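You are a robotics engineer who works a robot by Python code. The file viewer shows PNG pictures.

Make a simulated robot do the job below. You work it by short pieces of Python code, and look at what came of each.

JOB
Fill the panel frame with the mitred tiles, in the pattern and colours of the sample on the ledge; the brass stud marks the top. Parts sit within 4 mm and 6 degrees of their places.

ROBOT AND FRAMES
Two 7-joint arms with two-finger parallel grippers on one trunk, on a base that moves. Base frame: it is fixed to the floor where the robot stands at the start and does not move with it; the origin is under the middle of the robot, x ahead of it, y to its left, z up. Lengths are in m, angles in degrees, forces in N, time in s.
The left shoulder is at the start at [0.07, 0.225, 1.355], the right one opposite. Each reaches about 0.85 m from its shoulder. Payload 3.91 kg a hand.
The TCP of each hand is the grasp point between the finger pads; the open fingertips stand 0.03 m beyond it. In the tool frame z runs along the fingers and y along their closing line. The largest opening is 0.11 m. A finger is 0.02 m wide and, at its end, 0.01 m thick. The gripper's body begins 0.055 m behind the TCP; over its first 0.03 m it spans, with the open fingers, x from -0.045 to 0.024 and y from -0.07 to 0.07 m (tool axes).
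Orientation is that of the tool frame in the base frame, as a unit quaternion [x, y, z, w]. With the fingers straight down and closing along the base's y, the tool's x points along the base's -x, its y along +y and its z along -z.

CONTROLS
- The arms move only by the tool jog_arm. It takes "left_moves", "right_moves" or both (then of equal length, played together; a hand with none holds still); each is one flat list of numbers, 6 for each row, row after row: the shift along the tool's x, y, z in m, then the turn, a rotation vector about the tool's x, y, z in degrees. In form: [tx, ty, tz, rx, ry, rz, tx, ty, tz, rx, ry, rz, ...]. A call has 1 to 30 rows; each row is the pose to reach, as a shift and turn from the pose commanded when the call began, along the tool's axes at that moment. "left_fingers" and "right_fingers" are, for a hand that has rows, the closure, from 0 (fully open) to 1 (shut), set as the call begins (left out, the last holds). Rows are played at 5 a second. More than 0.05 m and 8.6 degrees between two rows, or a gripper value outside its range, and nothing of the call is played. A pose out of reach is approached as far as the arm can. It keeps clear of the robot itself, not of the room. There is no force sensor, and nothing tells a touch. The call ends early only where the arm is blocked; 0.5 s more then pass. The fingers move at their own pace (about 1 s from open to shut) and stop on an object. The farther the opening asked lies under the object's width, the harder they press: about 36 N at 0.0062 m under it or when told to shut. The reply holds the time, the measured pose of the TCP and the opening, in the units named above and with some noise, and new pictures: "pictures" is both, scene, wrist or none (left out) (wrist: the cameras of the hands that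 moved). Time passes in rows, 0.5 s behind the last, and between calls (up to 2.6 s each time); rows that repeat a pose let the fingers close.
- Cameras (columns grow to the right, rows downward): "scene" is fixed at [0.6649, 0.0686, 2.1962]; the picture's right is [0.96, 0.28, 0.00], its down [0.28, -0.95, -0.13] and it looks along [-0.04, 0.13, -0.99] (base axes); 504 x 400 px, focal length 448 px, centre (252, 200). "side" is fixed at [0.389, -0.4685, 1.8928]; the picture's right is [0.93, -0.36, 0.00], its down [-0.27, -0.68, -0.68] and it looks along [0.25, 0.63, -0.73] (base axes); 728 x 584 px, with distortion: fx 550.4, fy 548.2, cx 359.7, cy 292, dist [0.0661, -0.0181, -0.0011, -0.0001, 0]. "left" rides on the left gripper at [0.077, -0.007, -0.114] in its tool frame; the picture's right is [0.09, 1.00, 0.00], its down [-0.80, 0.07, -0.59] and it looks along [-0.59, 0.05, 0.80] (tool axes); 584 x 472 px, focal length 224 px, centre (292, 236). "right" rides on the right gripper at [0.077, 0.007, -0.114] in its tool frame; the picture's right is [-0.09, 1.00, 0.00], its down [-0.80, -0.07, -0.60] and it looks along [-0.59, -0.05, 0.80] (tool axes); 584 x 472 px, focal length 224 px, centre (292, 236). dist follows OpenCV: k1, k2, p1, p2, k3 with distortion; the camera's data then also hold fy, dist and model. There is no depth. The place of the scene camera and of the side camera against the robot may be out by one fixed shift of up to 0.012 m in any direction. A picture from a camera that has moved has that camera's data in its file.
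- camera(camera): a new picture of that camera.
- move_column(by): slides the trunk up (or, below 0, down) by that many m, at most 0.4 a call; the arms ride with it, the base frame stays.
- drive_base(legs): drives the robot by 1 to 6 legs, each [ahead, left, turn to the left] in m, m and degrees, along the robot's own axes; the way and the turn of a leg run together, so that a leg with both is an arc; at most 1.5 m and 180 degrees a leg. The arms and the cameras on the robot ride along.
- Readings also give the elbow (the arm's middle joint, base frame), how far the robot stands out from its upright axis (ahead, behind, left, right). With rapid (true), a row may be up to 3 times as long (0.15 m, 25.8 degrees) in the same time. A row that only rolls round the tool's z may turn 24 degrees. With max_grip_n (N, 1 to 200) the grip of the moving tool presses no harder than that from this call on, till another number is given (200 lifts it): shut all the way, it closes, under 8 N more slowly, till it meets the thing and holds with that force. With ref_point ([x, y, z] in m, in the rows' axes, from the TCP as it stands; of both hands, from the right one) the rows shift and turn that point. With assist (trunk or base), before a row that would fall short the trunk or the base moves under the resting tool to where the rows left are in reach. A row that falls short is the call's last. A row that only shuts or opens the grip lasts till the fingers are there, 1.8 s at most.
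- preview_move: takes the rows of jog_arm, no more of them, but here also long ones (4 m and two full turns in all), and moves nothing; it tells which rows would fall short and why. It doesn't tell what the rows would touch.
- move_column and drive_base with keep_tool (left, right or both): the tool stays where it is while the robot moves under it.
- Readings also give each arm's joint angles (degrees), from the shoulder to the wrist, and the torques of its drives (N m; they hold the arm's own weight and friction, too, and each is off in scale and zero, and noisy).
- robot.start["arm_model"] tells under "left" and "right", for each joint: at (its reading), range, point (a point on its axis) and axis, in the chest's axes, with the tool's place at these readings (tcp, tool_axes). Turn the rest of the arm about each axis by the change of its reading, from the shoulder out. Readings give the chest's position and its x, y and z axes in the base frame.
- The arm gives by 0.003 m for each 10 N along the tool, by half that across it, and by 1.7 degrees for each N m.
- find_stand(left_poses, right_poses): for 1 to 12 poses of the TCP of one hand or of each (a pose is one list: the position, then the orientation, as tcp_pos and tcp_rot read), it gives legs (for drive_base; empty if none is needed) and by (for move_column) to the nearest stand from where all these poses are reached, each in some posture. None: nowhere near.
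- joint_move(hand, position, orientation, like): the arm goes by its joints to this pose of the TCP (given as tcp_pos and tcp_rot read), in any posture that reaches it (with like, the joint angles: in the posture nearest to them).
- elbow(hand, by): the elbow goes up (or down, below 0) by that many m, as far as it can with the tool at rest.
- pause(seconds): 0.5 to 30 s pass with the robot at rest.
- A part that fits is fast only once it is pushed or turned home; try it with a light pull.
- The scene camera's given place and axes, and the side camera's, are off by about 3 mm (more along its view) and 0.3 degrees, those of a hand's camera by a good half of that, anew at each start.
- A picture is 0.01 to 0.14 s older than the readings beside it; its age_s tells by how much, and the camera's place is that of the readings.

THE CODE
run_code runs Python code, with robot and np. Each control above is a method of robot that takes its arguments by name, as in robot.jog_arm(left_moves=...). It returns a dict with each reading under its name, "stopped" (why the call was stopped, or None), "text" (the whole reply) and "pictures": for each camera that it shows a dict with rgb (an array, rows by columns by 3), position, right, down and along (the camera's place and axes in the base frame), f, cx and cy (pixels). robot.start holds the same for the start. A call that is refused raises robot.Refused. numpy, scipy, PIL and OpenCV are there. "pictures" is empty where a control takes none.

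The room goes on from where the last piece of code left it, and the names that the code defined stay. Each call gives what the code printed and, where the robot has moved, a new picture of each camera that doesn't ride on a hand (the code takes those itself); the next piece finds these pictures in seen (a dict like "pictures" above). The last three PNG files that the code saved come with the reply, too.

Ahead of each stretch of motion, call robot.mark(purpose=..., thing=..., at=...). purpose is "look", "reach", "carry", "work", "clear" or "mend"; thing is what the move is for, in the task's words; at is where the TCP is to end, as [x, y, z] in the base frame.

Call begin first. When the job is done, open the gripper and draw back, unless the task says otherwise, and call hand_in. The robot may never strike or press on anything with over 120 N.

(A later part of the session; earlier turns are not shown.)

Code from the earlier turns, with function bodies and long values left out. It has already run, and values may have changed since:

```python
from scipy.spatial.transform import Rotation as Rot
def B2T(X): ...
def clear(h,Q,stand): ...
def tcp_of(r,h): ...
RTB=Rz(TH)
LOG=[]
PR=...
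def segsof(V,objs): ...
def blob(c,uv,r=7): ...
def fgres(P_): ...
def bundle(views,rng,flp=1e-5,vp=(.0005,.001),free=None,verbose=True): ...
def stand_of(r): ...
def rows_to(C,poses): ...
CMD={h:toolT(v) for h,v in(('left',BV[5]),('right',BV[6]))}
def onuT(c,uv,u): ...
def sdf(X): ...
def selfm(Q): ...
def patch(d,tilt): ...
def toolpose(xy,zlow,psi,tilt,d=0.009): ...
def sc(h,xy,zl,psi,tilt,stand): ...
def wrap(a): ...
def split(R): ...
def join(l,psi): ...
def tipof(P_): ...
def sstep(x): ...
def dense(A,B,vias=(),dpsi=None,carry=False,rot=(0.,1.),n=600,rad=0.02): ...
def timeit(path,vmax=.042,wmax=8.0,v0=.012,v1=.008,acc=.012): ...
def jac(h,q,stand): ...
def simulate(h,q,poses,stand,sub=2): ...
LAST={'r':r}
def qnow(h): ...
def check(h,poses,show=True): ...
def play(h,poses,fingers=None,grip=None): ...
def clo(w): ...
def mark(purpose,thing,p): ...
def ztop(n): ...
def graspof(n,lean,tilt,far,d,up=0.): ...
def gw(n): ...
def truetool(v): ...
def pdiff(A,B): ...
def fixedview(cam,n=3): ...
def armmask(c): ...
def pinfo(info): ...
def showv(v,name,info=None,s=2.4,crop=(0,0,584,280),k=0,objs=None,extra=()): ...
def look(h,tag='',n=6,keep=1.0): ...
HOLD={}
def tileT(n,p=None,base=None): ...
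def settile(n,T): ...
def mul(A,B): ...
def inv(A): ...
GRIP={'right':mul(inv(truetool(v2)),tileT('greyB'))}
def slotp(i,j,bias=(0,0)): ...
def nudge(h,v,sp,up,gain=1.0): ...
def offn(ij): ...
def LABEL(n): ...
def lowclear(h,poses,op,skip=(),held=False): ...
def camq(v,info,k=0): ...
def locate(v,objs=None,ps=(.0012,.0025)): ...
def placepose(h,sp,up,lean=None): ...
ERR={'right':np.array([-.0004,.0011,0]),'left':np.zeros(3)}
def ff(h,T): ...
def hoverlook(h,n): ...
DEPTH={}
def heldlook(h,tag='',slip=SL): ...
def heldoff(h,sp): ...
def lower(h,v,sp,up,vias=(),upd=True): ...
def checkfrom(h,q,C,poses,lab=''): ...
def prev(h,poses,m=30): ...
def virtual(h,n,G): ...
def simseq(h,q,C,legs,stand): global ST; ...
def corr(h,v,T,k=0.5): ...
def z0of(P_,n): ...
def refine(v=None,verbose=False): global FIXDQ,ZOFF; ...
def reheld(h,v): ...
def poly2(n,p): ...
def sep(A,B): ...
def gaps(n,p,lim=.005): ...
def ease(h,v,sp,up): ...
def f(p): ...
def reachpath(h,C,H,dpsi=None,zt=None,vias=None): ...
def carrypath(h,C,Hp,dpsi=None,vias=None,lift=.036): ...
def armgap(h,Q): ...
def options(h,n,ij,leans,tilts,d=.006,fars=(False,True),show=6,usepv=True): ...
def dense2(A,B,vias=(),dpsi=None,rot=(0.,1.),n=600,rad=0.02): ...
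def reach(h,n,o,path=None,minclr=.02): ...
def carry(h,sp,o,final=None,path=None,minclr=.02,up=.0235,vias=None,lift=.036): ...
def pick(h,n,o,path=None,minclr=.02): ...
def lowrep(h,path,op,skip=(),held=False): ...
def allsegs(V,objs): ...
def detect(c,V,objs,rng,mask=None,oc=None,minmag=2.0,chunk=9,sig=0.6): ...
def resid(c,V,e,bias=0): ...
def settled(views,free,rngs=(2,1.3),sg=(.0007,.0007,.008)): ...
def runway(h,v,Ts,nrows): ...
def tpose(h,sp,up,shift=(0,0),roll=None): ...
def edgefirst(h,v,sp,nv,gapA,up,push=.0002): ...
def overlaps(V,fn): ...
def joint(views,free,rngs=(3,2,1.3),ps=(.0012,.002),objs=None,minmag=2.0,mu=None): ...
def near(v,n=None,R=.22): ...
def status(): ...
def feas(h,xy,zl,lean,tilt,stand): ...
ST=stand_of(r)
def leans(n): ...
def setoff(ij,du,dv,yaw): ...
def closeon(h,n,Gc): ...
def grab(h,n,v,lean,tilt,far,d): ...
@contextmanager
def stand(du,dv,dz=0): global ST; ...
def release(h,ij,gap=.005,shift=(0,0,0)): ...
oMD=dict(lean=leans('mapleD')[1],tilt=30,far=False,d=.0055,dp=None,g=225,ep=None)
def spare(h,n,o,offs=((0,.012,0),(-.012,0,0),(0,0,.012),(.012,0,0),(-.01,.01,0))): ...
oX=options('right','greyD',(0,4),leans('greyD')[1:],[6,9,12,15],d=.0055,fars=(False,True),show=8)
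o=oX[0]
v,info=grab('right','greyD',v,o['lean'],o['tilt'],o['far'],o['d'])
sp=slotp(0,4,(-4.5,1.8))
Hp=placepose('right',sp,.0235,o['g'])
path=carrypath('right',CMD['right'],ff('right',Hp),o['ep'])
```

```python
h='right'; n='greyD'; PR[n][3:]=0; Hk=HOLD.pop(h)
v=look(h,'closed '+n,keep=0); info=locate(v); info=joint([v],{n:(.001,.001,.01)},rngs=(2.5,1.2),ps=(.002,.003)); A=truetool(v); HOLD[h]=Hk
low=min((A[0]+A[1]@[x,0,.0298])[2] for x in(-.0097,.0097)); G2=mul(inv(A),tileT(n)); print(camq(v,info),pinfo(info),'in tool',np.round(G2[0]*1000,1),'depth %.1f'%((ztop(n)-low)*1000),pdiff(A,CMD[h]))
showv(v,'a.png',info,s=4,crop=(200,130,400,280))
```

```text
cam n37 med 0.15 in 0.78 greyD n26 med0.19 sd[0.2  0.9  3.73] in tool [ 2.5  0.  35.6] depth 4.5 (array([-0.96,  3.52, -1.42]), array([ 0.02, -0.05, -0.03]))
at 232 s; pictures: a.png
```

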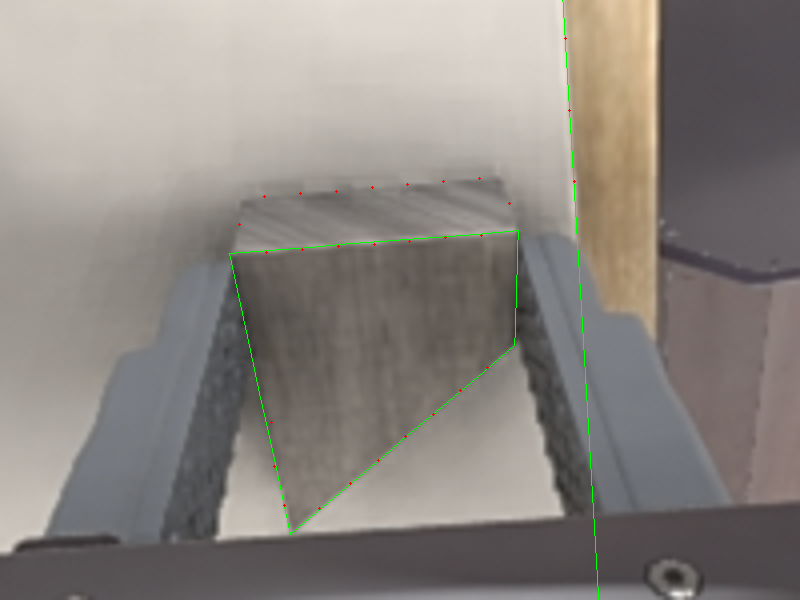

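```python
GRIP[h]=G2; DEPTH[h]=ztop(n)-low; ERR['right']=np.array([0,.003,-.0003])
sp=slotp(0,4,(-4.0,1.5)); v,info=carry('right',sp,o,final=slotp(0,4))
info=settled([v],['blueA','redD','brownB']); print(pinfo(info)); status(); reheld('right',v); print(heldoff('right',sp),gaps('greyD',PR['greyD'],.006))
showv(v,'a.png',info,s=3,crop=(130,60,470,280))
```

```text
right 15 rows; sim end [ 10.  -2. -54.  90.  37. -95.  16.] err 0.0002 clr min 102 end 123 jm 12 self -2 | every row is in reach
  low gap 4.4 mm to brownB at 100%
  arm gap 0.124 every row is in reach
  t 235.3 stopped None q [ 10.  -2. -54.  90.  36. -95.  17.] open 0.0486 dp [ 1.1  2.3 -1.4] dR [-0.02  0.11  0.14] zs 1.4312
  held cam n145 med 0.12 in 0.88 | n26 med 0.21 slip [-0.1  0.   0.9  0.  -1.   6.1] true-cmd [0.98 1.69 0.08]
  off [ 0.84 -1.35  0.23 23.88 -0.17  0.39] {'bot': -2.01, 'left': 0.8, (1, 4): 2.2, (0, 3): 2.83}
blueA n4 med0.17 sd[0.19 0.12 6.25] redD n4 med0.18 sd[0.69 0.21 7.21] brownB n14 med0.12 sd[0.12 0.15 5.38]
   00:+1.2,+0.3,+0.2 01:-0.2,+0.3,+0.0 02:+0.1,-0.5,-0.1 03:+1.4,-0.7,-0.9 10:+1.3,+1.2,+0.0 11:+0.1,-1.1,-0.3 12:+0.3,-1.0,-0.1 13:+1.5,-1.0,-0.2 14:-0.6,-0.9,+0.4 20:+0.7,+1.8,-0.1 21:-0.0,+0.0,+0.2 22:-0.7,+0.1,-0.0 23:+1.6,-0.9,-0.2 30:+0.2,-0.4,-0.7 31:-0.2,+0.3,+0.9
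[ 0.84 -1.32  0.22 23.86 -0.18  0.39] {'bot': -2.02, 'left': 0.76, (1, 3): 5.97, (1, 4): 1.96, (0, 3): 3.14}
at 235 s; pictures: scene, side, a.png
```

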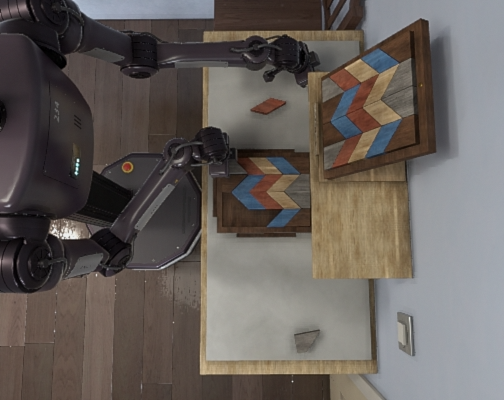

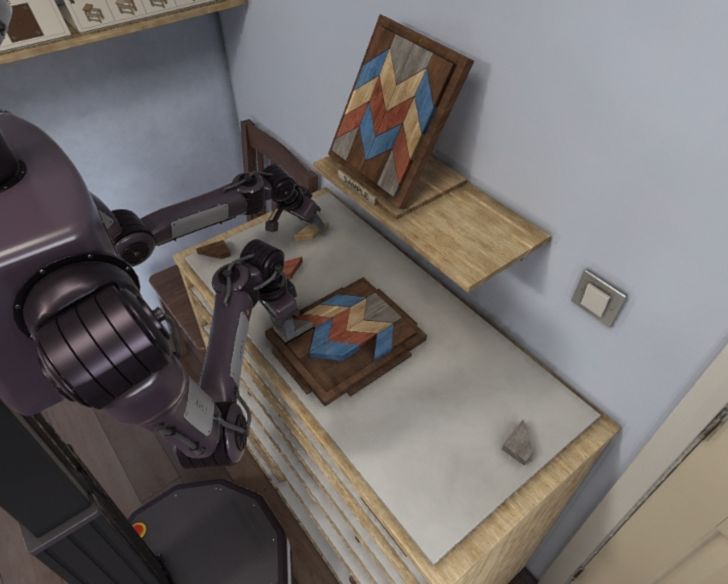

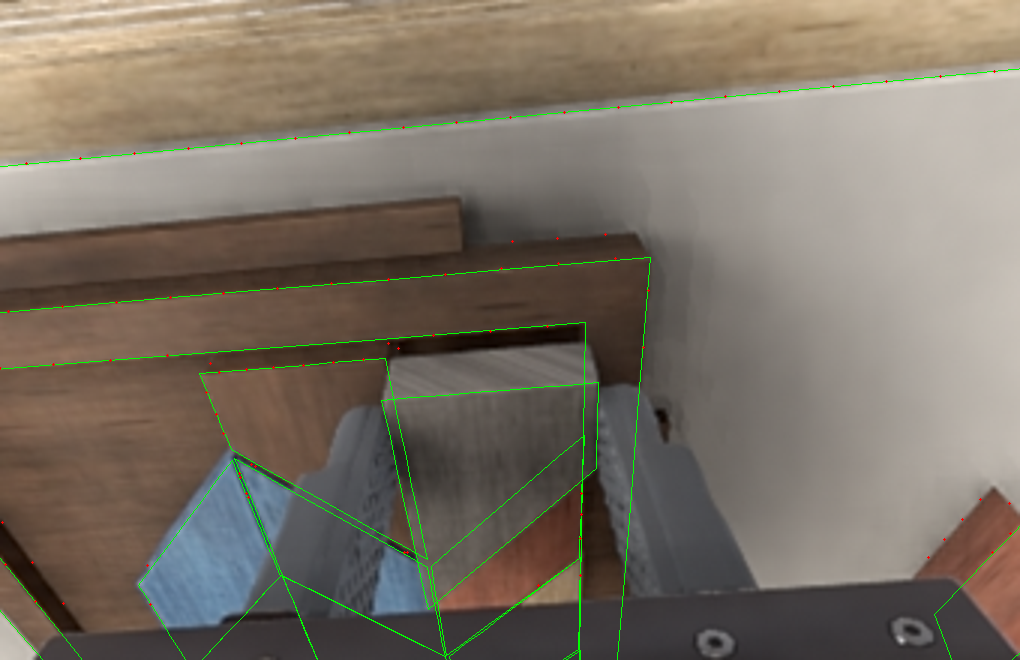

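```python
sp=slotp(0,4,(0.3,-0.35)); v,info=lower('right',v,sp,.0075,vias=[(-3.2,0.9,14.5),(0,0,12.5)]); print(gaps('greyD',PR['greyD'],.006))
showv(v,'a.png',info,s=3,crop=(130,60,470,280))
```

```text
t 236.6 stopped None q [  9.  -3. -52.  87.  35. -91.  16.] open 0.0486 dp [ 0.4  2.1 -0.1] dR [ 0.23  0.09 -0.18] zs 1.4312
  held cam n154 med 0.11 in 0.86 | n19 med 0.19 slip [-0.3  0.  -0.1 -0.1  0.3 -7.4] true-cmd [ 0.58  2.23 -0.15]
  off [-0.2   0.03 -0.29  7.24  0.25 -0.38]
{'bot': 1.22, 'left': 1.25, (1, 3): 3.08, (1, 4): 0.9, (0, 3): 1.68}
at 237 s; pictures: scene, side, a.png
```

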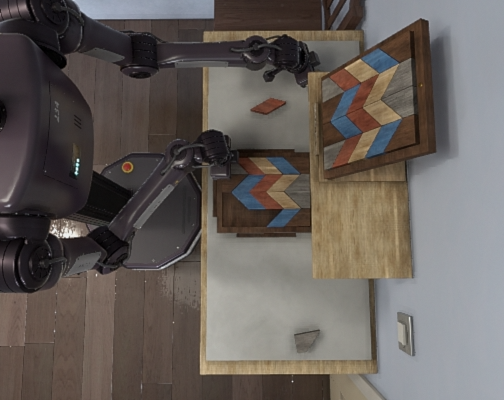

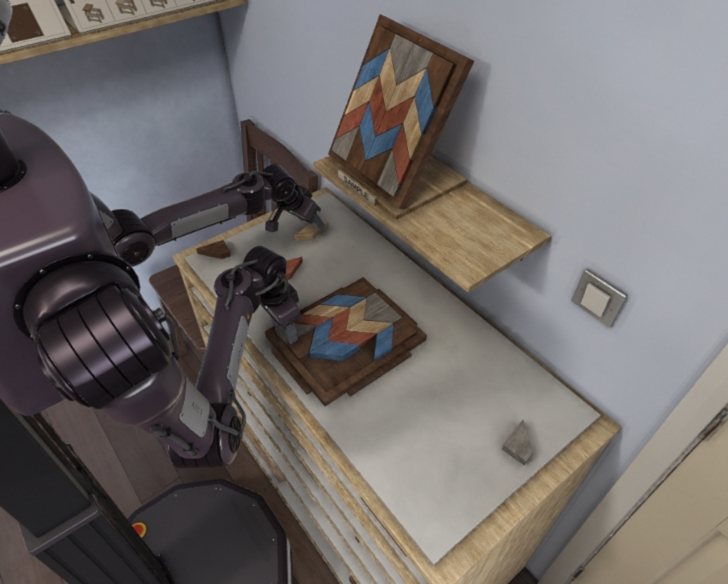

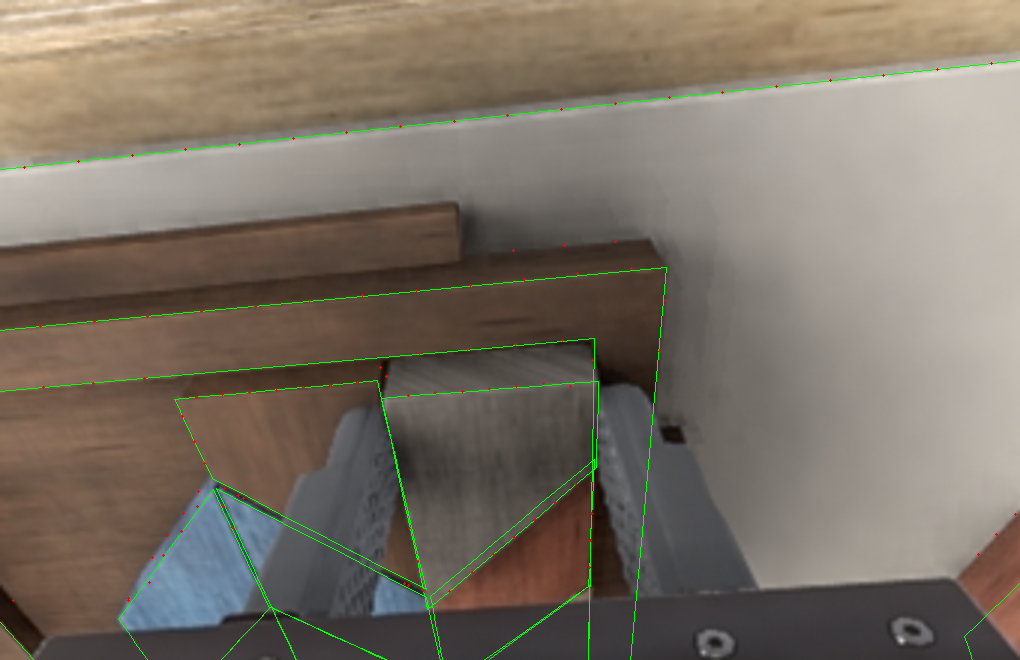

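```python
v,info=release('right',(0,4),.005); info=settled([v],['blueA','redD','brownB','greyD']); print(pinfo(info)); status()
showv(v,'a.png',info,s=3,crop=(130,60,470,280))
for s in[(0,0),(0,-.06)]:
    with stand(*s): oGC=options('right','greyC',(3,4),leans('greyC')[1:],[12,20,28],d=.0055,fars=(False,),show=3)
```

```text
t 237.7 stopped None q [  9.  -3. -52.  87.  35. -91.  16.] open 0.0553 dp [ 1.1  2.1 -0.1] dR [ 0.04  0.35 -0.19] zs 1.4312
  released cam n187 med 0.13 in 0.81 n26 med 0.14 z 0.3 shift [ -0.3   0.6 -17.5] off nominal [-0.24  0.33 -1.29]
blueA n4 med0.13 sd[0.53 0.12 6.69] redD n11 med0.06 sd[0.19 0.18 5.31] brownB n18 med0.14 sd[0.11 0.17 4.89] greyD n26 med0.17 sd[0.11 0.11 4.63]
   00:+1.2,+0.3,+0.2 01:-0.2,+0.3,+0.0 02:+0.1,-0.5,-0.1 03:+1.7,-0.8,-0.8 04:-0.1,+0.3,-1.4 10:+1.3,+1.2,+0.0 11:+0.1,-1.1,-0.3 12:+0.3,-1.0,-0.1 13:+1.4,-0.9,-0.2 14:-0.5,-1.0,-0.1 20:+0.7,+1.8,-0.1 21:-0.0,+0.0,+0.2 22:-0.7,+0.1,-0.0 23:+1.6,-0.9,-0.2 30:+0.2,-0.4,-0.7 31:-0.2,+0.3,+0.9
0 cost 33 lean 190 tilt 12 far 0 turn 10,-10 clr 53 je 27 self 0 (17, 14) [ 34  10  28  48   1 -73 -42] [ -8  10 -34 107  32 -84   3] every row is in reach
1 cost 34 lean 190 tilt 20 far 0 turn 10,-10 clr 74 je 28 self 0 (17, 14) [ 30   6  36  55  -4 -69 -44] [-11  10 -36 109  40 -74  -4] every row is in reach
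2 cost 35 lean 190 tilt 28 far 0 turn 10,-10 clr 79 je 18 self 1 (17, 14) [ 28   2  45  59 -11 -65 -44] [-22  -5 -27 110  44 -56 -25] every row is in reach
0 cost 32 lean 190 tilt 12 far 0 turn 10,-10 clr 61 je 26 self 0 (16, 14) [ 29   4  23  57   3 -75 -37] [  0   9 -45 101  35 -86  10] every row is in reach
1 cost 33 lean 190 tilt 20 far 0 turn 10,-10 clr 81 je 23 self 1 (16, 14) [ 26   1  30  63  -2 -70 -38] [ -1  11 -51 103  46 -77   5] every row is in reach
2 cost 34 lean 190 tilt 28 far 0 turn 10,-10 clr 79 je 19 self 2 (16, 14) [ 23  -3  38  67 -10 -65 -38] [-13  -1 -42 103  56 -58 -18] every row is in reach
at 238 s; pictures: scene, side, a.png
```

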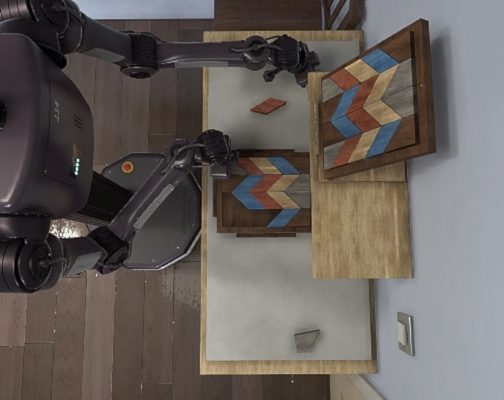

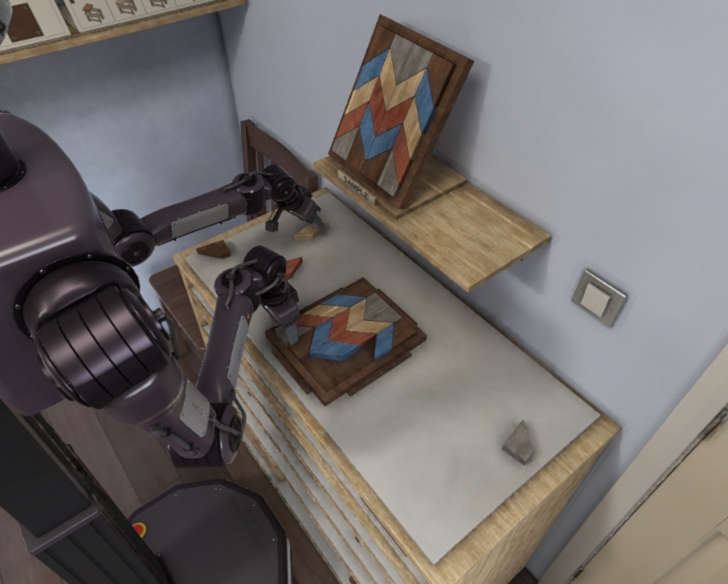

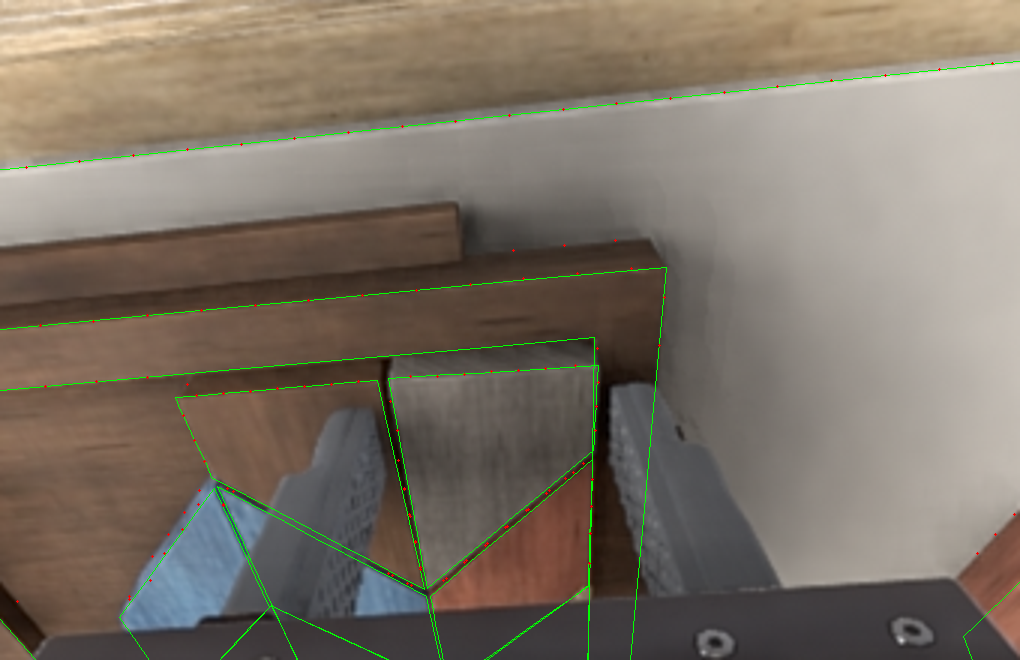

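```python
oGC=options('right','greyC',(3,4),leans('greyC')[1:],[20],d=.0055,fars=(False,),show=1); oGC0=oGC[0]
ERR['right']=np.array([0,.0026,-.0006]); vR,info=reach('right','greyC',oGC0); showv(vR,'a.png',info,s=1.6)
r=LAST['r']; print({k:r[k] for k in r if k not in('pictures','text') and not k.startswith(('left','right'))})
for s in[(-.01,-.05),(-.01,-.07)]:
    S0=ST.copy(); ST=S0+[s[0],s[1],0,0]
    for h in('left','right'):
        Q,E=simulate(h,qnow(h),[CMD[h]]*3,ST); print(s,h,np.round(Q[-1]),E[-1],clear(h,Q,ST)[-1])
    ST=S0
```

```text
0 cost 34 lean 190 tilt 20 far 0 turn 10,-10 clr 74 je 28 self 0 (17, 14) [ 30   6  36  55  -4 -69 -44] [-11  10 -36 109  40 -74  -4] every row is in reach
right 17 rows; sim end [ 30.   6.  36.  58.  -3. -72. -44.] err 0.0001 clr min 75 end 101 jm 17 self -1 | every row is in reach
  low gap 11.0 mm to greyC at 100%
  arm gap 0.127 at grasp 196.9 mm to rim1
  t 242.1 stopped None q [ 30.   6.  36.  58.  -6. -72. -41.] open 0.0646 dp [ 0.1  3.  -1.7] dR [-0.04  0.11 -0.11] zs 1.4323
  hover cam n43 med 0.14 in 0.77 cam n43 med 0.11 in 0.81 greyC n31 med 0.13 moved [-0.2 -0.5 -3.2] true-cmd (array([-1.29,  1.22, -1.65]), array([0.07, 0.27, 0.04]))
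{'stopped': None, 't': 242.1, 'trunk travel left (down, up)': [-0.926, 0.014], 'robot x, y, heading': [0.1449, 0.1423, 16.2], 'stands out': [0.681, 0.265, 0.376, 0.51], 'chest position': [0.1527, 0.1443, 1.4323], 'chest axes': [[0.9609, 0.2768, -0.0044], [-0.2768, 0.9609, 0.0004], [0.0043, 0.0008, 1.0]]}
(-0.01, -0.05) left [ 24.  11.   6.  60.  -7. -55.  15.] 2.610755241844985e-06 0.061884578831059474
(-0.01, -0.05) right [ 28.   2.  31.  62.  -2. -72. -38.] 8.977915674840456e-07 0.10193933788563728
(-0.01, -0.07) left [ 25.  13.   8.  58.  -9. -54.  14.] 9.352908950799925e-06 0.06163430019543301
(-0.01, -0.07) right [ 27.   0.  28.  64.  -1. -72. -37.] 3.646420453882557e-06 0.10193931328961006
at 242 s; pictures: scene, side, a.png
```

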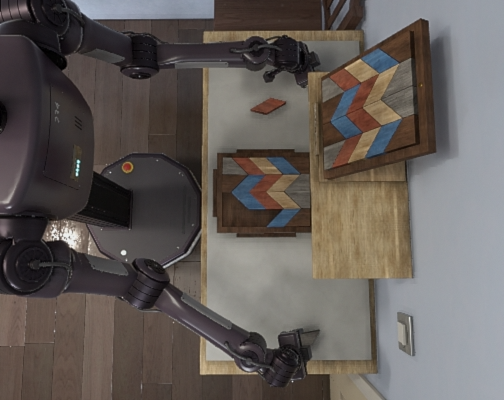

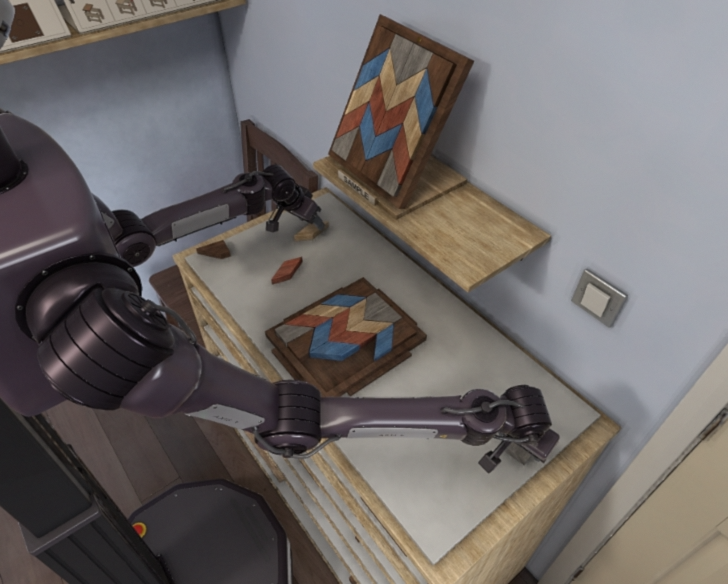

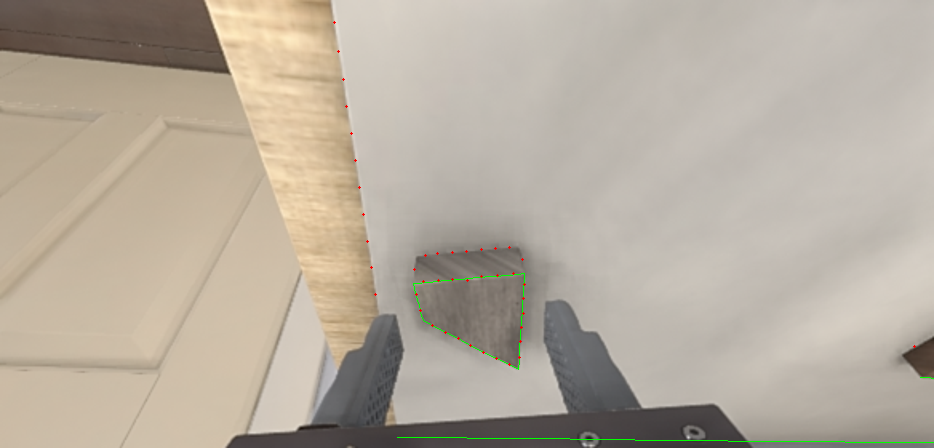

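```python
offs=((0,-.012,0),(.012,0,0),(-.012,0,0),(0,0,.012))
for s in[(-.005,-.06),(-.02,-.08)]:
    print('=====',s)
    with stand(*s):
        a=options('left','mapleD',(3,2),leans('mapleD')[1:],[30],d=.0055,fars=(False,),show=1); print(spare('left','mapleD',a[0],offs))
        a=options('left','redA',(3,3),leans('redA')[1:],[12,20],d=.0055,fars=(False,),show=2); print([spare('left','redA',x,offs) for x in a[:2]])
        a=[x for x in options('left','brownA',(2,4),leans('brownA')[:1],[3,6,9,12],d=.0055,fars=(False,),show=0) if x['ep']<0]
        for x in a: print(x['tilt'],'self %d je %d'%(x['sm'],x['je']),np.round(x['q'][0]),np.round(x['q'][1]),prev('left',x['poses'])[:60],spare('left','brownA',x,offs))
```

```text
===== (-0.005, -0.06)
0 cost 26 lean 195 tilt 30 far 0 turn 0,29 clr 34 je 10 self 7 (5, 15) [ 24  12   7  57  -7 -53  14] [ 32 -12 -68  53  51 -85  58] every row is in reach
['ok', 'ok', 'ok', 'ok']
0 cost 23 lean 209 tilt 12 far 0 turn 14,15 clr 39 je 18 self 2 (8, 13) [  7   5   2  85   4 -81  24] [ 20  -5 -52  74  26 -92  70] every row is in reach
1 cost 23 lean 209 tilt 20 far 0 turn 14,15 clr 38 je 19 self 5 (7, 13) [  2   9  -4  89   9 -74  26] [ 25  -3 -63  72  34 -93  72] every row is in reach
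[['ok', 'ok', 'ok', 'ok'], ['ok', 'ok', 'ok', 'ok']]
3 self -8 je 2 [  9.   6.  43.  81. -41. -90. -12.] [   8.  -16.   -7.   79.  -79. -105.  -91.] every row is in reach ['ok', 'ok', 'ok', 'ok']
6 self -8 je 2 [  9.   4.  45.  82. -43. -88. -12.] [   8.  -17.   -6.   79.  -70. -106. -100.] every row is in reach ['ok', 'ok', 'ok', 'ok']
9 self -8 je 2 [  9.   3.  48.  83. -45. -85. -11.] [   8.  -18.   -5.   79.  -62. -107. -108.] every row is in reach ['ok', 'ok', 'ok', 'ok']
===== (-0.02, -0.08)
0 cost 26 lean 195 tilt 30 far 0 turn 0,29 clr 36 je 12 self 7 (6, 15) [ 29  13   8  50  -8 -50  12] [ 31 -11 -65  53  51 -84  56] every row is in reach
['ok', 'ok', 'ok', 'ok']
0 cost 23 lean 209 tilt 12 far 0 turn 14,15 clr 48 je 19 self 2 (8, 13) [ 10   6   5  81   2 -80  23] [ 20  -4 -49  74  25 -91  68] every row is in reach
1 cost 23 lean 209 tilt 20 far 0 turn 14,15 clr 47 je 20 self 6 (7, 13) [  5   8   0  85   7 -73  24] [ 24  -2 -60  73  34 -92  69] every row is in reach
[['ok', 'ok', 'ok', 'ok'], ['ok', 'ok', 'ok', 'ok']]
3 self -8 je 2 [ 13.  10.  42.  75. -41. -88. -12.] [  11.  -16.   -3.   78.  -81. -105.  -92.] every row is in reach ['ok', 'ok', 'ok', 'ok']
6 self -8 je 2 [ 12.   9.  45.  76. -43. -86. -11.] [  10.  -17.   -2.   78.  -72. -107. -101.] every row is in reach ['ok', 'ok', 'ok', 'ok']
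at 242 s; pictures: scene, side
```

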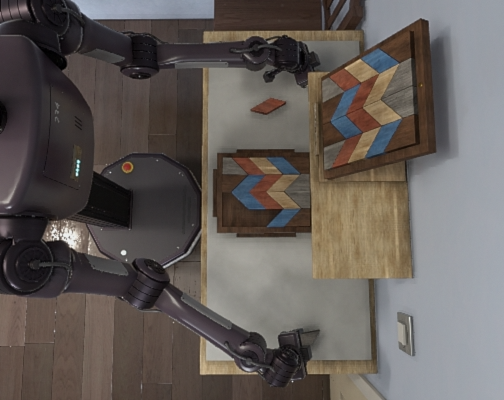

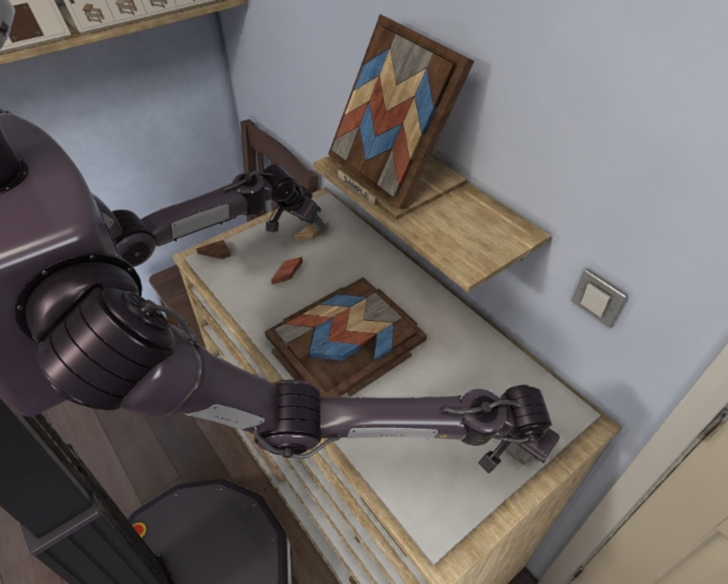

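```python
r0=LAST['r']; mark('reach',LABEL('mapleD'),CMD['left'][0])
r=robot.drive_base(legs=[[-0.012,-0.07,0]],keep_tool='both'); LAST['r']=r; LOG.append(r); print(r['text'][:1500])
for h in('left','right'):
    a=tcp_of(r0,h); b=tcp_of(r,h); print(h,np.round((B2T(b[0])-B2T(a[0]))*1000,1),np.round(np.degrees(Rot.from_matrix(RTB.T@b[1]@a[1].T@RTB).as_rotvec()),2))
print(ST, B2T(np.array(r0['chest position'])),B2T(np.array(r['chest position'])), r0['robot x, y, heading'], r['robot x, y, heading'])
```

```text
t: 244.7
left_tcp_pos: [0.6798, 0.6352, 0.9613]
left_tcp_rot: [-0.264, 0.93, 0.071, 0.248]
left_grip_width: 0.0543
left_joint angles: [26.1, 12.7, 8.2, 57.4, -9.0, -54.8, 13.6]
left_joint torques: [15.93, 5.37, 1.9, 8.63, 0.05, 0.2, 0.07]
left_elbow: [0.2832, 0.4137, 1.1771]
right_tcp_pos: [0.852, -0.1154, 0.9605]
right_tcp_rot: [-0.23, 0.958, 0.039, 0.169]
right_grip_width: 0.0646
right_joint angles: [26.9, 0.7, 28.1, 63.8, -1.5, -72.1, -36.9]
right_joint torques: [13.82, 3.59, -1.35, 7.8, -0.32, 0.27, -0.12]
right_elbow: [0.4341, -0.0956, 1.1737]
trunk travel left (down, up): [-0.927, 0.013]
robot x, y, heading: [0.153, 0.0717, 15.9]
stands out: [0.693, 0.265, 0.447, 0.44]
chest position: [0.1606, 0.0743, 1.4311]
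chest axes: [[0.9609, 0.277, -0.0044], [-0.277, 0.9609, 0.0001], [0.0042, 0.0012, 1.0]]
left [ 0.   0.5 -0.2] [ 0. -0. -0.]
right [-0.1 -0.4  0.4] [-0.14 -0.11  0.09]
[ 0.1828  0.0936 -0.0099  1.4321] [0.1876 0.0945 1.4323] [0.1752 0.0252 1.4311] [0.1449, 0.1423, 16.2] [0.153, 0.0717, 15.9]
at 245 s; pictures: scene, side
```

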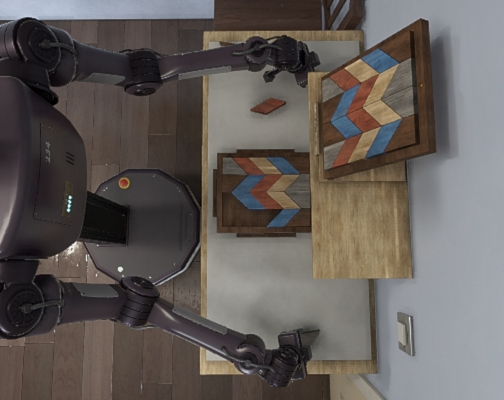

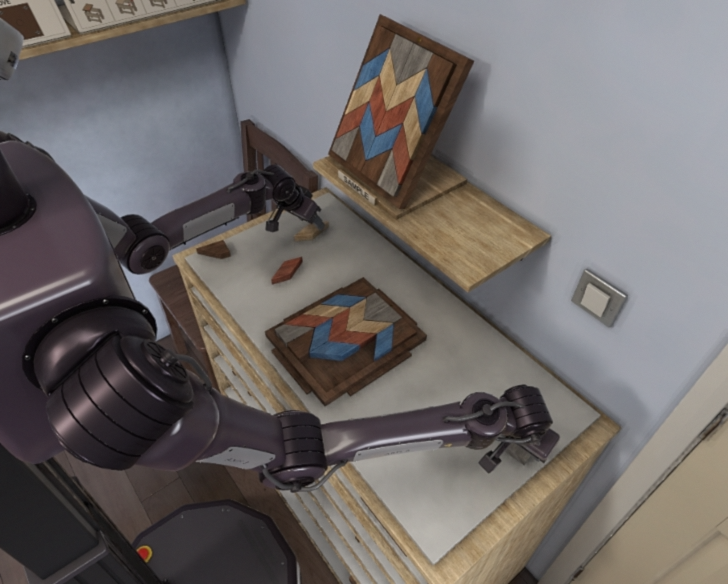

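```python
ST=ST+[-.0124,-.0693,0,-.001]
for h in('left','right'):
    Q,E=simulate(h,qnow(h),[CMD[h]],ST); print(h,np.round(Q[-1]-qnow(h),1))
v,info,good=hoverlook('left','mapleD'); assert good
o=oMD; v,info=grab('left','mapleD',v,o['lean'],o['tilt'],o['far'],o['d']); showv(v,'a.png',info,s=2)
print({k:gaps('mapleD',slotp(3,2,k),.006) for k in[(0,0),(-7.5,-4),(0,0.3)]})
```

```text
left [-0.4 -0.1 -0.2 -0.1  0.3  0.5  0.1]
right [ 0.2  0.1  0.2 -0.4 -0.1  0.1 -0. ]
  hover cam n54 med 0.15 in 0.85 cam n54 med 0.12 in 0.81 mapleD n41 med 0.19 moved [ 0.2 -0.4  1.9] true-cmd (array([1.07, 1.87, 3.17]), array([-0.03,  0.26, -0.1 ]))
  t 246.4 stopped None q [ 26.  12.   7.  55.  -8. -52.  14.] open 0.0543 dp [0.1 1.4 4.1] dR [-0.04  0.08 -0.09] zs 1.4311
  at cam n53 med 0.14 in 0.77 n41 med 0.25 moved [-0.5  0.7  2.1] true-G (array([-0.75,  0.37,  0.64]), array([-0.11, -0.2 ,  0.17]))
  t 248.5 stopped None q [ 26.  12.   7.  54.  -8. -52.  14.] open 0.0338 dp [0.4 1.  3.9] dR [-0.04  0.22 -0.11] zs 1.4311
  closed mapleD n32 med0.32 sd[0.17 0.11 3.   0.12 2.74 2.53] in tool [ 9.8 -0.2 34.3] depth 5.6
{(0, 0): {'right': 0.99, (2, 2): 1.12, (2, 1): 1.77, (3, 1): 0.43, (2, 3): -0.03}, (-7.5, -4): {'right': -3.01, (2, 2): 5.12, (3, 1): 3.04, (2, 3): 3.97}, (0, 0.3): {'right': 1.29, (2, 2): 0.82, (2, 1): 1.56, (3, 1): 0.64, (2, 3): -0.33}}
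at 249 s; pictures: scene, side, a.png
```

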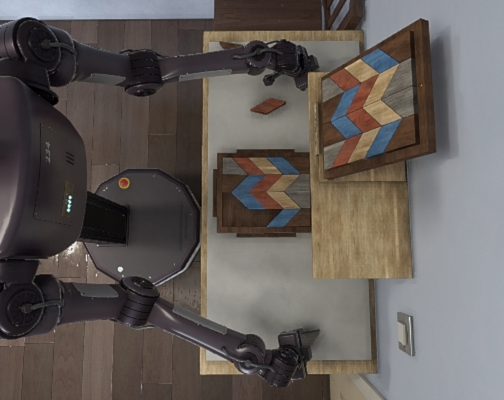

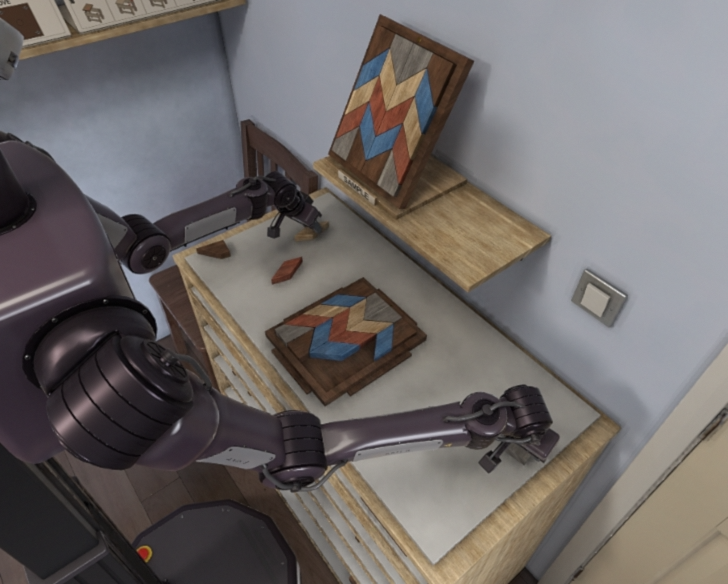

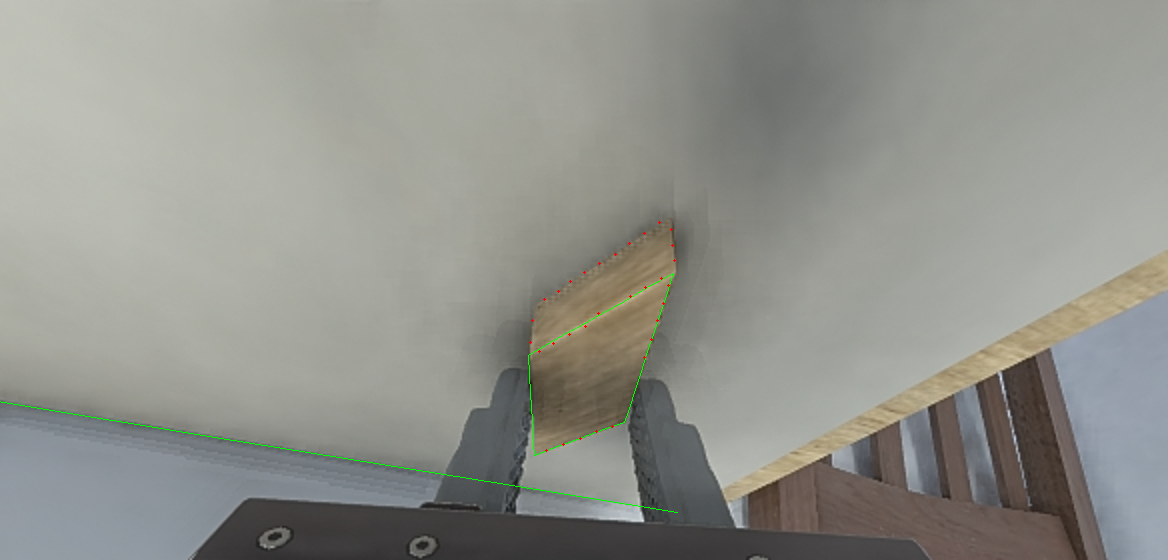

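```python
ERR['left']=np.array([.0005,.0006,.0029]); sp=slotp(3,2,(-7,-3.2)); Hp=ff('left',placepose('left',sp,.0235,o['g'])); a=tipof(CMD['left']); b=tipof(Hp)
z=max(a[2]+.036,b[2]+.004); vias=[(0.735,0.31,z),(b[0]+.002,b[1]+.02,z)]
for vs in(None,vias):
    Q,c,ok=check('left',timeit(carrypath('left',CMD['left'],Hp,None,vs))); print(np.round(c*1000))
v,info=carry('left',sp,o,final=slotp(3,2),vias=vias,minclr=.035)
info=settled([v],['redB','blueB','blueD','mapleC']); print(pinfo(info)); status(); reheld('left',v); print(heldoff('left',sp),gaps('mapleD',PR['mapleD'],.006))
showv(v,'a.png',info,s=3,crop=(130,60,470,280))
```

```text
left 15 rows; sim end [ 33. -10. -70.  56.  55. -89.  56.] err 0.0001 clr min 39 end 108 jm 12 self 6 | every row is in reach
[ 65.  48.  39.  46.  55.  65.  73.  79.  87.  95. 103. 111. 113. 110. 109.]
left 16 rows; sim end [ 33.  -9. -70.  58.  50. -90.  60.] err 0.0001 clr min 50 end 108 jm 13 self 6 | every row is in reach
[ 65.  50.  52.  71.  83.  96. 101. 104. 107. 110. 113. 113. 113. 112. 110. 109.]
left 16 rows; sim end [ 33.  -9. -70.  58.  50. -90.  60.] err 0.0001 clr min 50 end 108 jm 13 self 6 | every row is in reach
  low gap 4.4 mm to blueD at 100%
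  arm gap 0.090 every row is in reach
  t 252.8 stopped None q [ 34.  -8. -70.  59.  50. -91.  60.] open 0.0338 dp [-0.8 -0.2  4.3] dR [ 0.19  0.24 -0.32] zs 1.4314
  held cam n259 med 0.23 in 0.66 | n33 med 0.13 slip [ -0.4  -0.3  -1.7   0.1 -10.   -1.7] true-cmd [ 0.81 -0.37  4.51]
  off [-0.25 -1.19 -0.32 25.21 -0.45  0.22] {'right': -3.39, (3, 1): 2.31}
redB n4 med0.34 sd[0.51 0.48 7.44] blueB n9 med0.13 sd[0.29 0.16 4.07] blueD n36 med0.28 sd[0.17 0.12 2.95] mapleC n2 med0.10 sd[0.67 0.12 6.34]
   00:+1.2,+0.3,+0.2 01:-0.2,+0.3,+0.0 02:+0.1,-0.5,-0.1 03:+1.7,-0.8,-0.8 04:-0.1,+0.3,-1.4 10:+1.3,+1.2,+0.0 11:+0.1,-1.1,-0.3 12:+0.3,-1.0,-0.1 13:+1.4,-0.9,-0.2 14:-0.5,-1.0,-0.1 20:+0.7,+1.8,-0.1 21:-0.0,+0.0,+0.3 22:-0.4,-0.2,+0.1 23:+1.6,-0.9,+0.1 30:+0.2,-0.4,-0.7 31:+0.6,+0.6,+0.8
[-0.31 -1.12 -0.32 25.15 -0.44  0.19] {'right': -3.33, (2, 2): 5.2, (3, 1): 2.71, (2, 3): 4.5}
at 253 s; pictures: scene, side, a.png
```

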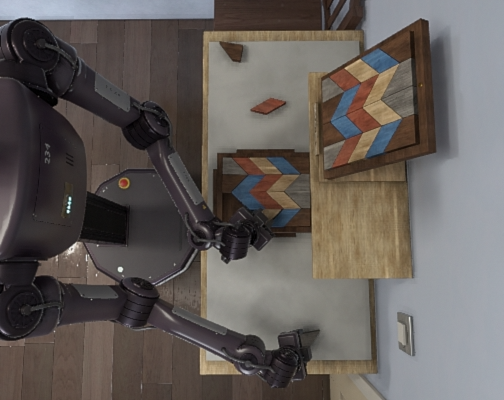

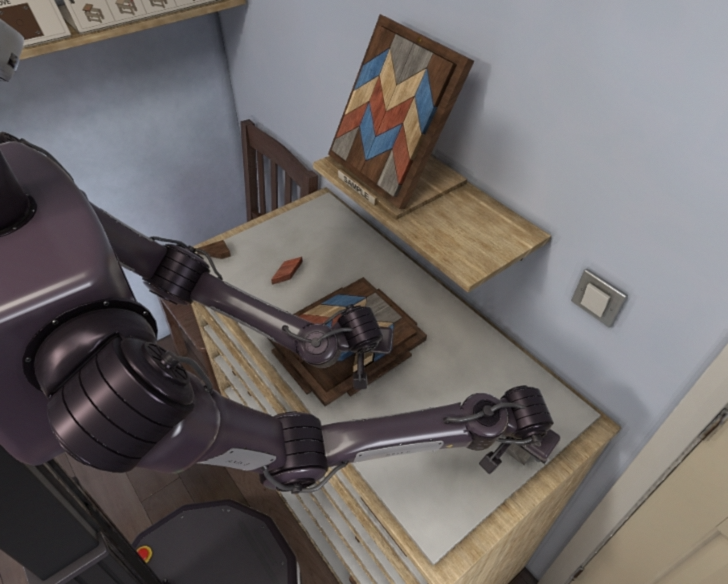

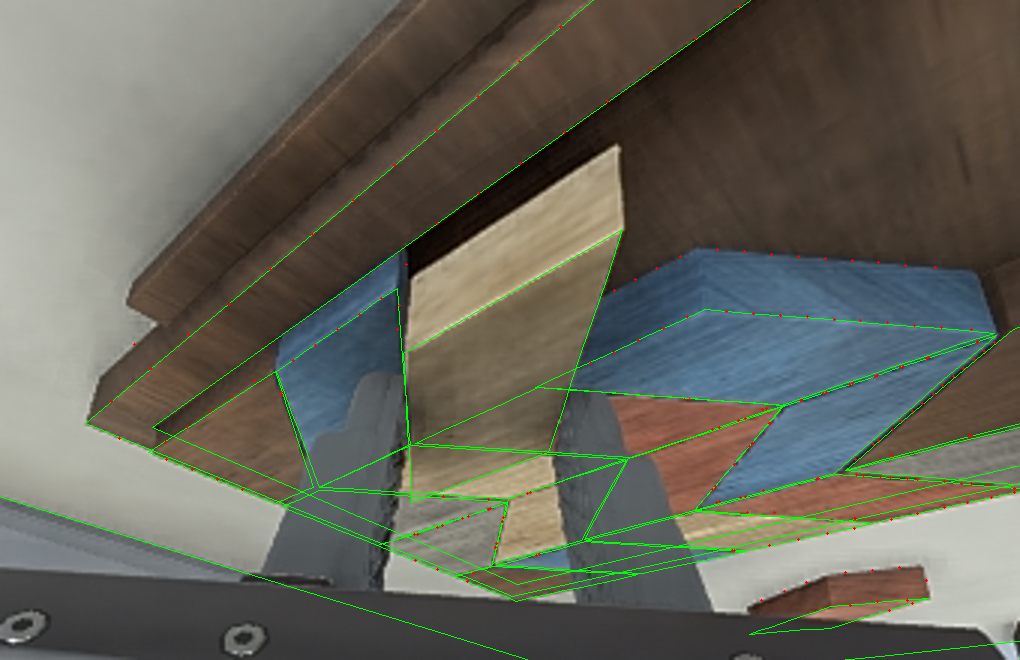

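```python
sp=slotp(3,2,(0.6,0.1)); v,info=lower('left',v,sp,.0091,vias=[(-7.5,-3,15),(-4,0,13.4),(0,0,13)])
info=settled([v],['redB','blueB','blueD']); print(pinfo(info)); status(); reheld('left',v); print(heldoff('left',sp),gaps('mapleD',PR['mapleD'],.005))
showv(v,'a.png',info,s=3,crop=(130,60,470,280))
```

```text
t 254.1 stopped None q [ 32. -10. -68.  55.  48. -86.  61.] open 0.0338 dp [-2.2  2.   2. ] dR [-0.16  0.16 -0.24] zs 1.4314
  held cam n261 med 0.29 in 0.64 | n24 med 0.11 slip [ 0.   0.  -1.3  0.1 -0.3 -1.1] true-cmd [-1.66  0.16  2.92]
  off [-2.19 -0.12  0.14  7.67 -0.32 -0.21]
redB n8 med0.10 sd[0.33 0.12 7.25] blueB n7 med0.20 sd[0.2  0.09 2.12] blueD n39 med0.20 sd[0.17 0.12 2.81]
   00:+1.2,+0.3,+0.2 01:-0.2,+0.3,+0.0 02:+0.1,-0.5,-0.1 03:+1.7,-0.8,-0.8 04:-0.1,+0.3,-1.4 10:+1.3,+1.2,+0.0 11:+0.1,-1.1,-0.3 12:+0.3,-1.0,-0.1 13:+1.4,-0.9,-0.2 14:-0.5,-1.0,-0.1 20:+0.7,+1.8,-0.1 21:-0.0,+0.0,+0.3 22:+0.1,+0.1,+0.1 23:+1.2,-0.5,+0.7 30:+0.2,-0.4,-0.7 31:+1.2,+0.6,+0.8
[-2.2  -0.12  0.14  7.72 -0.32 -0.22] {'right': 0.86, (2, 2): 1.07, (2, 1): 2.91, (3, 1): 2.44, (2, 3): 1.16}
at 254 s; pictures: scene, side, a.png
```

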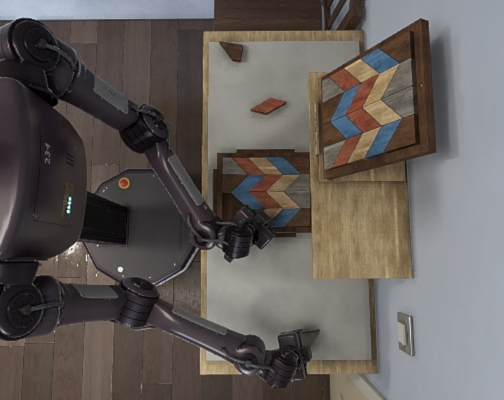

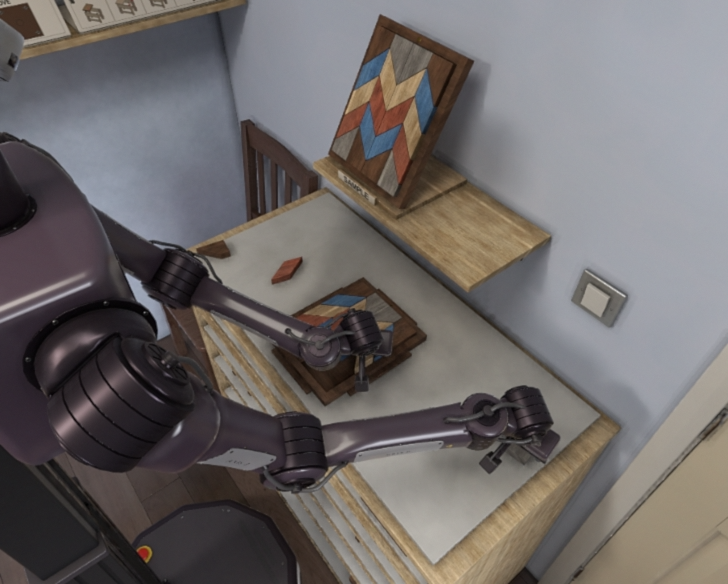

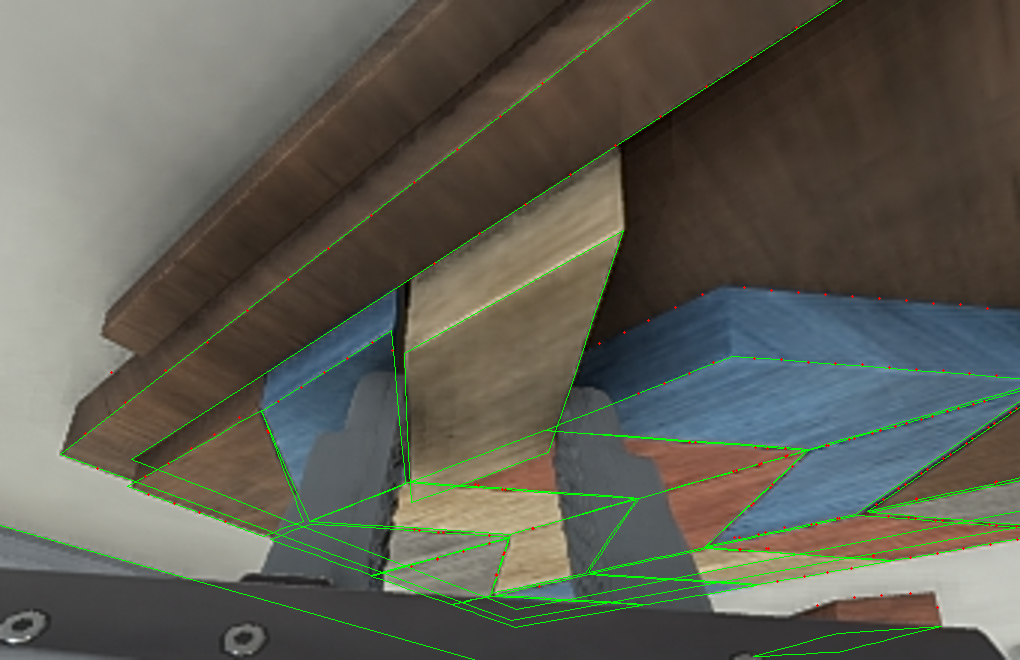

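```python
v,info=release('left',(3,2),.005,(1.9,0,0.6)); info=settled([v],['redB','blueB','blueD','mapleD','mapleC','brownD']); print(pinfo(info)); status()
showv(v,'a.png',info,s=3,crop=(130,60,470,280))
oR=options('left','redA',(3,3),leans('redA')[1:],[12,20,28],d=.0055,fars=(False,),show=3)
```

```text
t 254.9 stopped None q [ 32. -10. -67.  55.  48. -86.  61.] open 0.0338 dp [-0.5  2.4  2.6] dR [-0.02  0.08 -0.23] zs 1.4314
  t 255.7 stopped None q [ 32. -10. -67.  54.  48. -86.  61.] open 0.0399 dp [0.4 0.9 3.3] dR [-0.05  0.19 -0.22] zs 1.4314
  released cam n294 med 0.27 in 0.64 n30 med 0.16 z 0.2 shift [ 0.7 -0.3  2.4] off nominal [ 0.96 -0.27  0.28]
redB n13 med0.27 sd[0.31 0.11 6.34] blueB n8 med0.07 sd[0.34 0.21 5.83] blueD n43 med0.31 sd[0.17 0.12 2.7 ] mapleD n30 med0.14 sd[0.12 0.09 1.89] mapleC n5 med0.36 sd[0.68 0.12 7.98] brownD n8 med0.16 sd[0.35 0.23 5.25]
   00:+1.2,+0.3,+0.2 01:-0.2,+0.3,+0.0 02:+0.1,-0.5,-0.1 03:+1.7,-0.8,-0.8 04:-0.1,+0.3,-1.4 10:+1.3,+1.2,+0.0 11:+0.1,-1.1,-0.3 12:+0.3,-1.0,-0.1 13:+1.4,-0.9,-0.2 14:-0.5,-1.0,-0.1 20:+0.7,+1.8,-0.1 21:+0.1,-0.0,+0.4 22:+0.7,+0.2,+0.2 23:+1.3,-0.3,+1.1 30:-1.2,-0.7,+0.0 31:+1.1,+0.5,+0.9 32:+1.1,-0.1,+0.2
0 cost 27 lean 209 tilt 12 far 0 turn -15,15 clr 73 je 16 self 0 (12, 13) [  9   3   3  83  19 -81   9] [ 21  -6 -52  71  42 -91  55] every row is in reach
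1 cost 28 lean 209 tilt 20 far 0 turn -15,15 clr 84 je 18 self 3 (12, 13) [  4   6  -1  87  17 -73  15] [ 25  -4 -63  70  45 -92  61] every row is in reach
2 cost 29 lean 209 tilt 28 far 0 turn -15,15 clr 79 je 18 self 6 (12, 13) [  0  11  -8  90  16 -66  24] [ 30  -4 -74  67  50 -93  65] every row is in reach
at 256 s; pictures: scene, side, a.png
```

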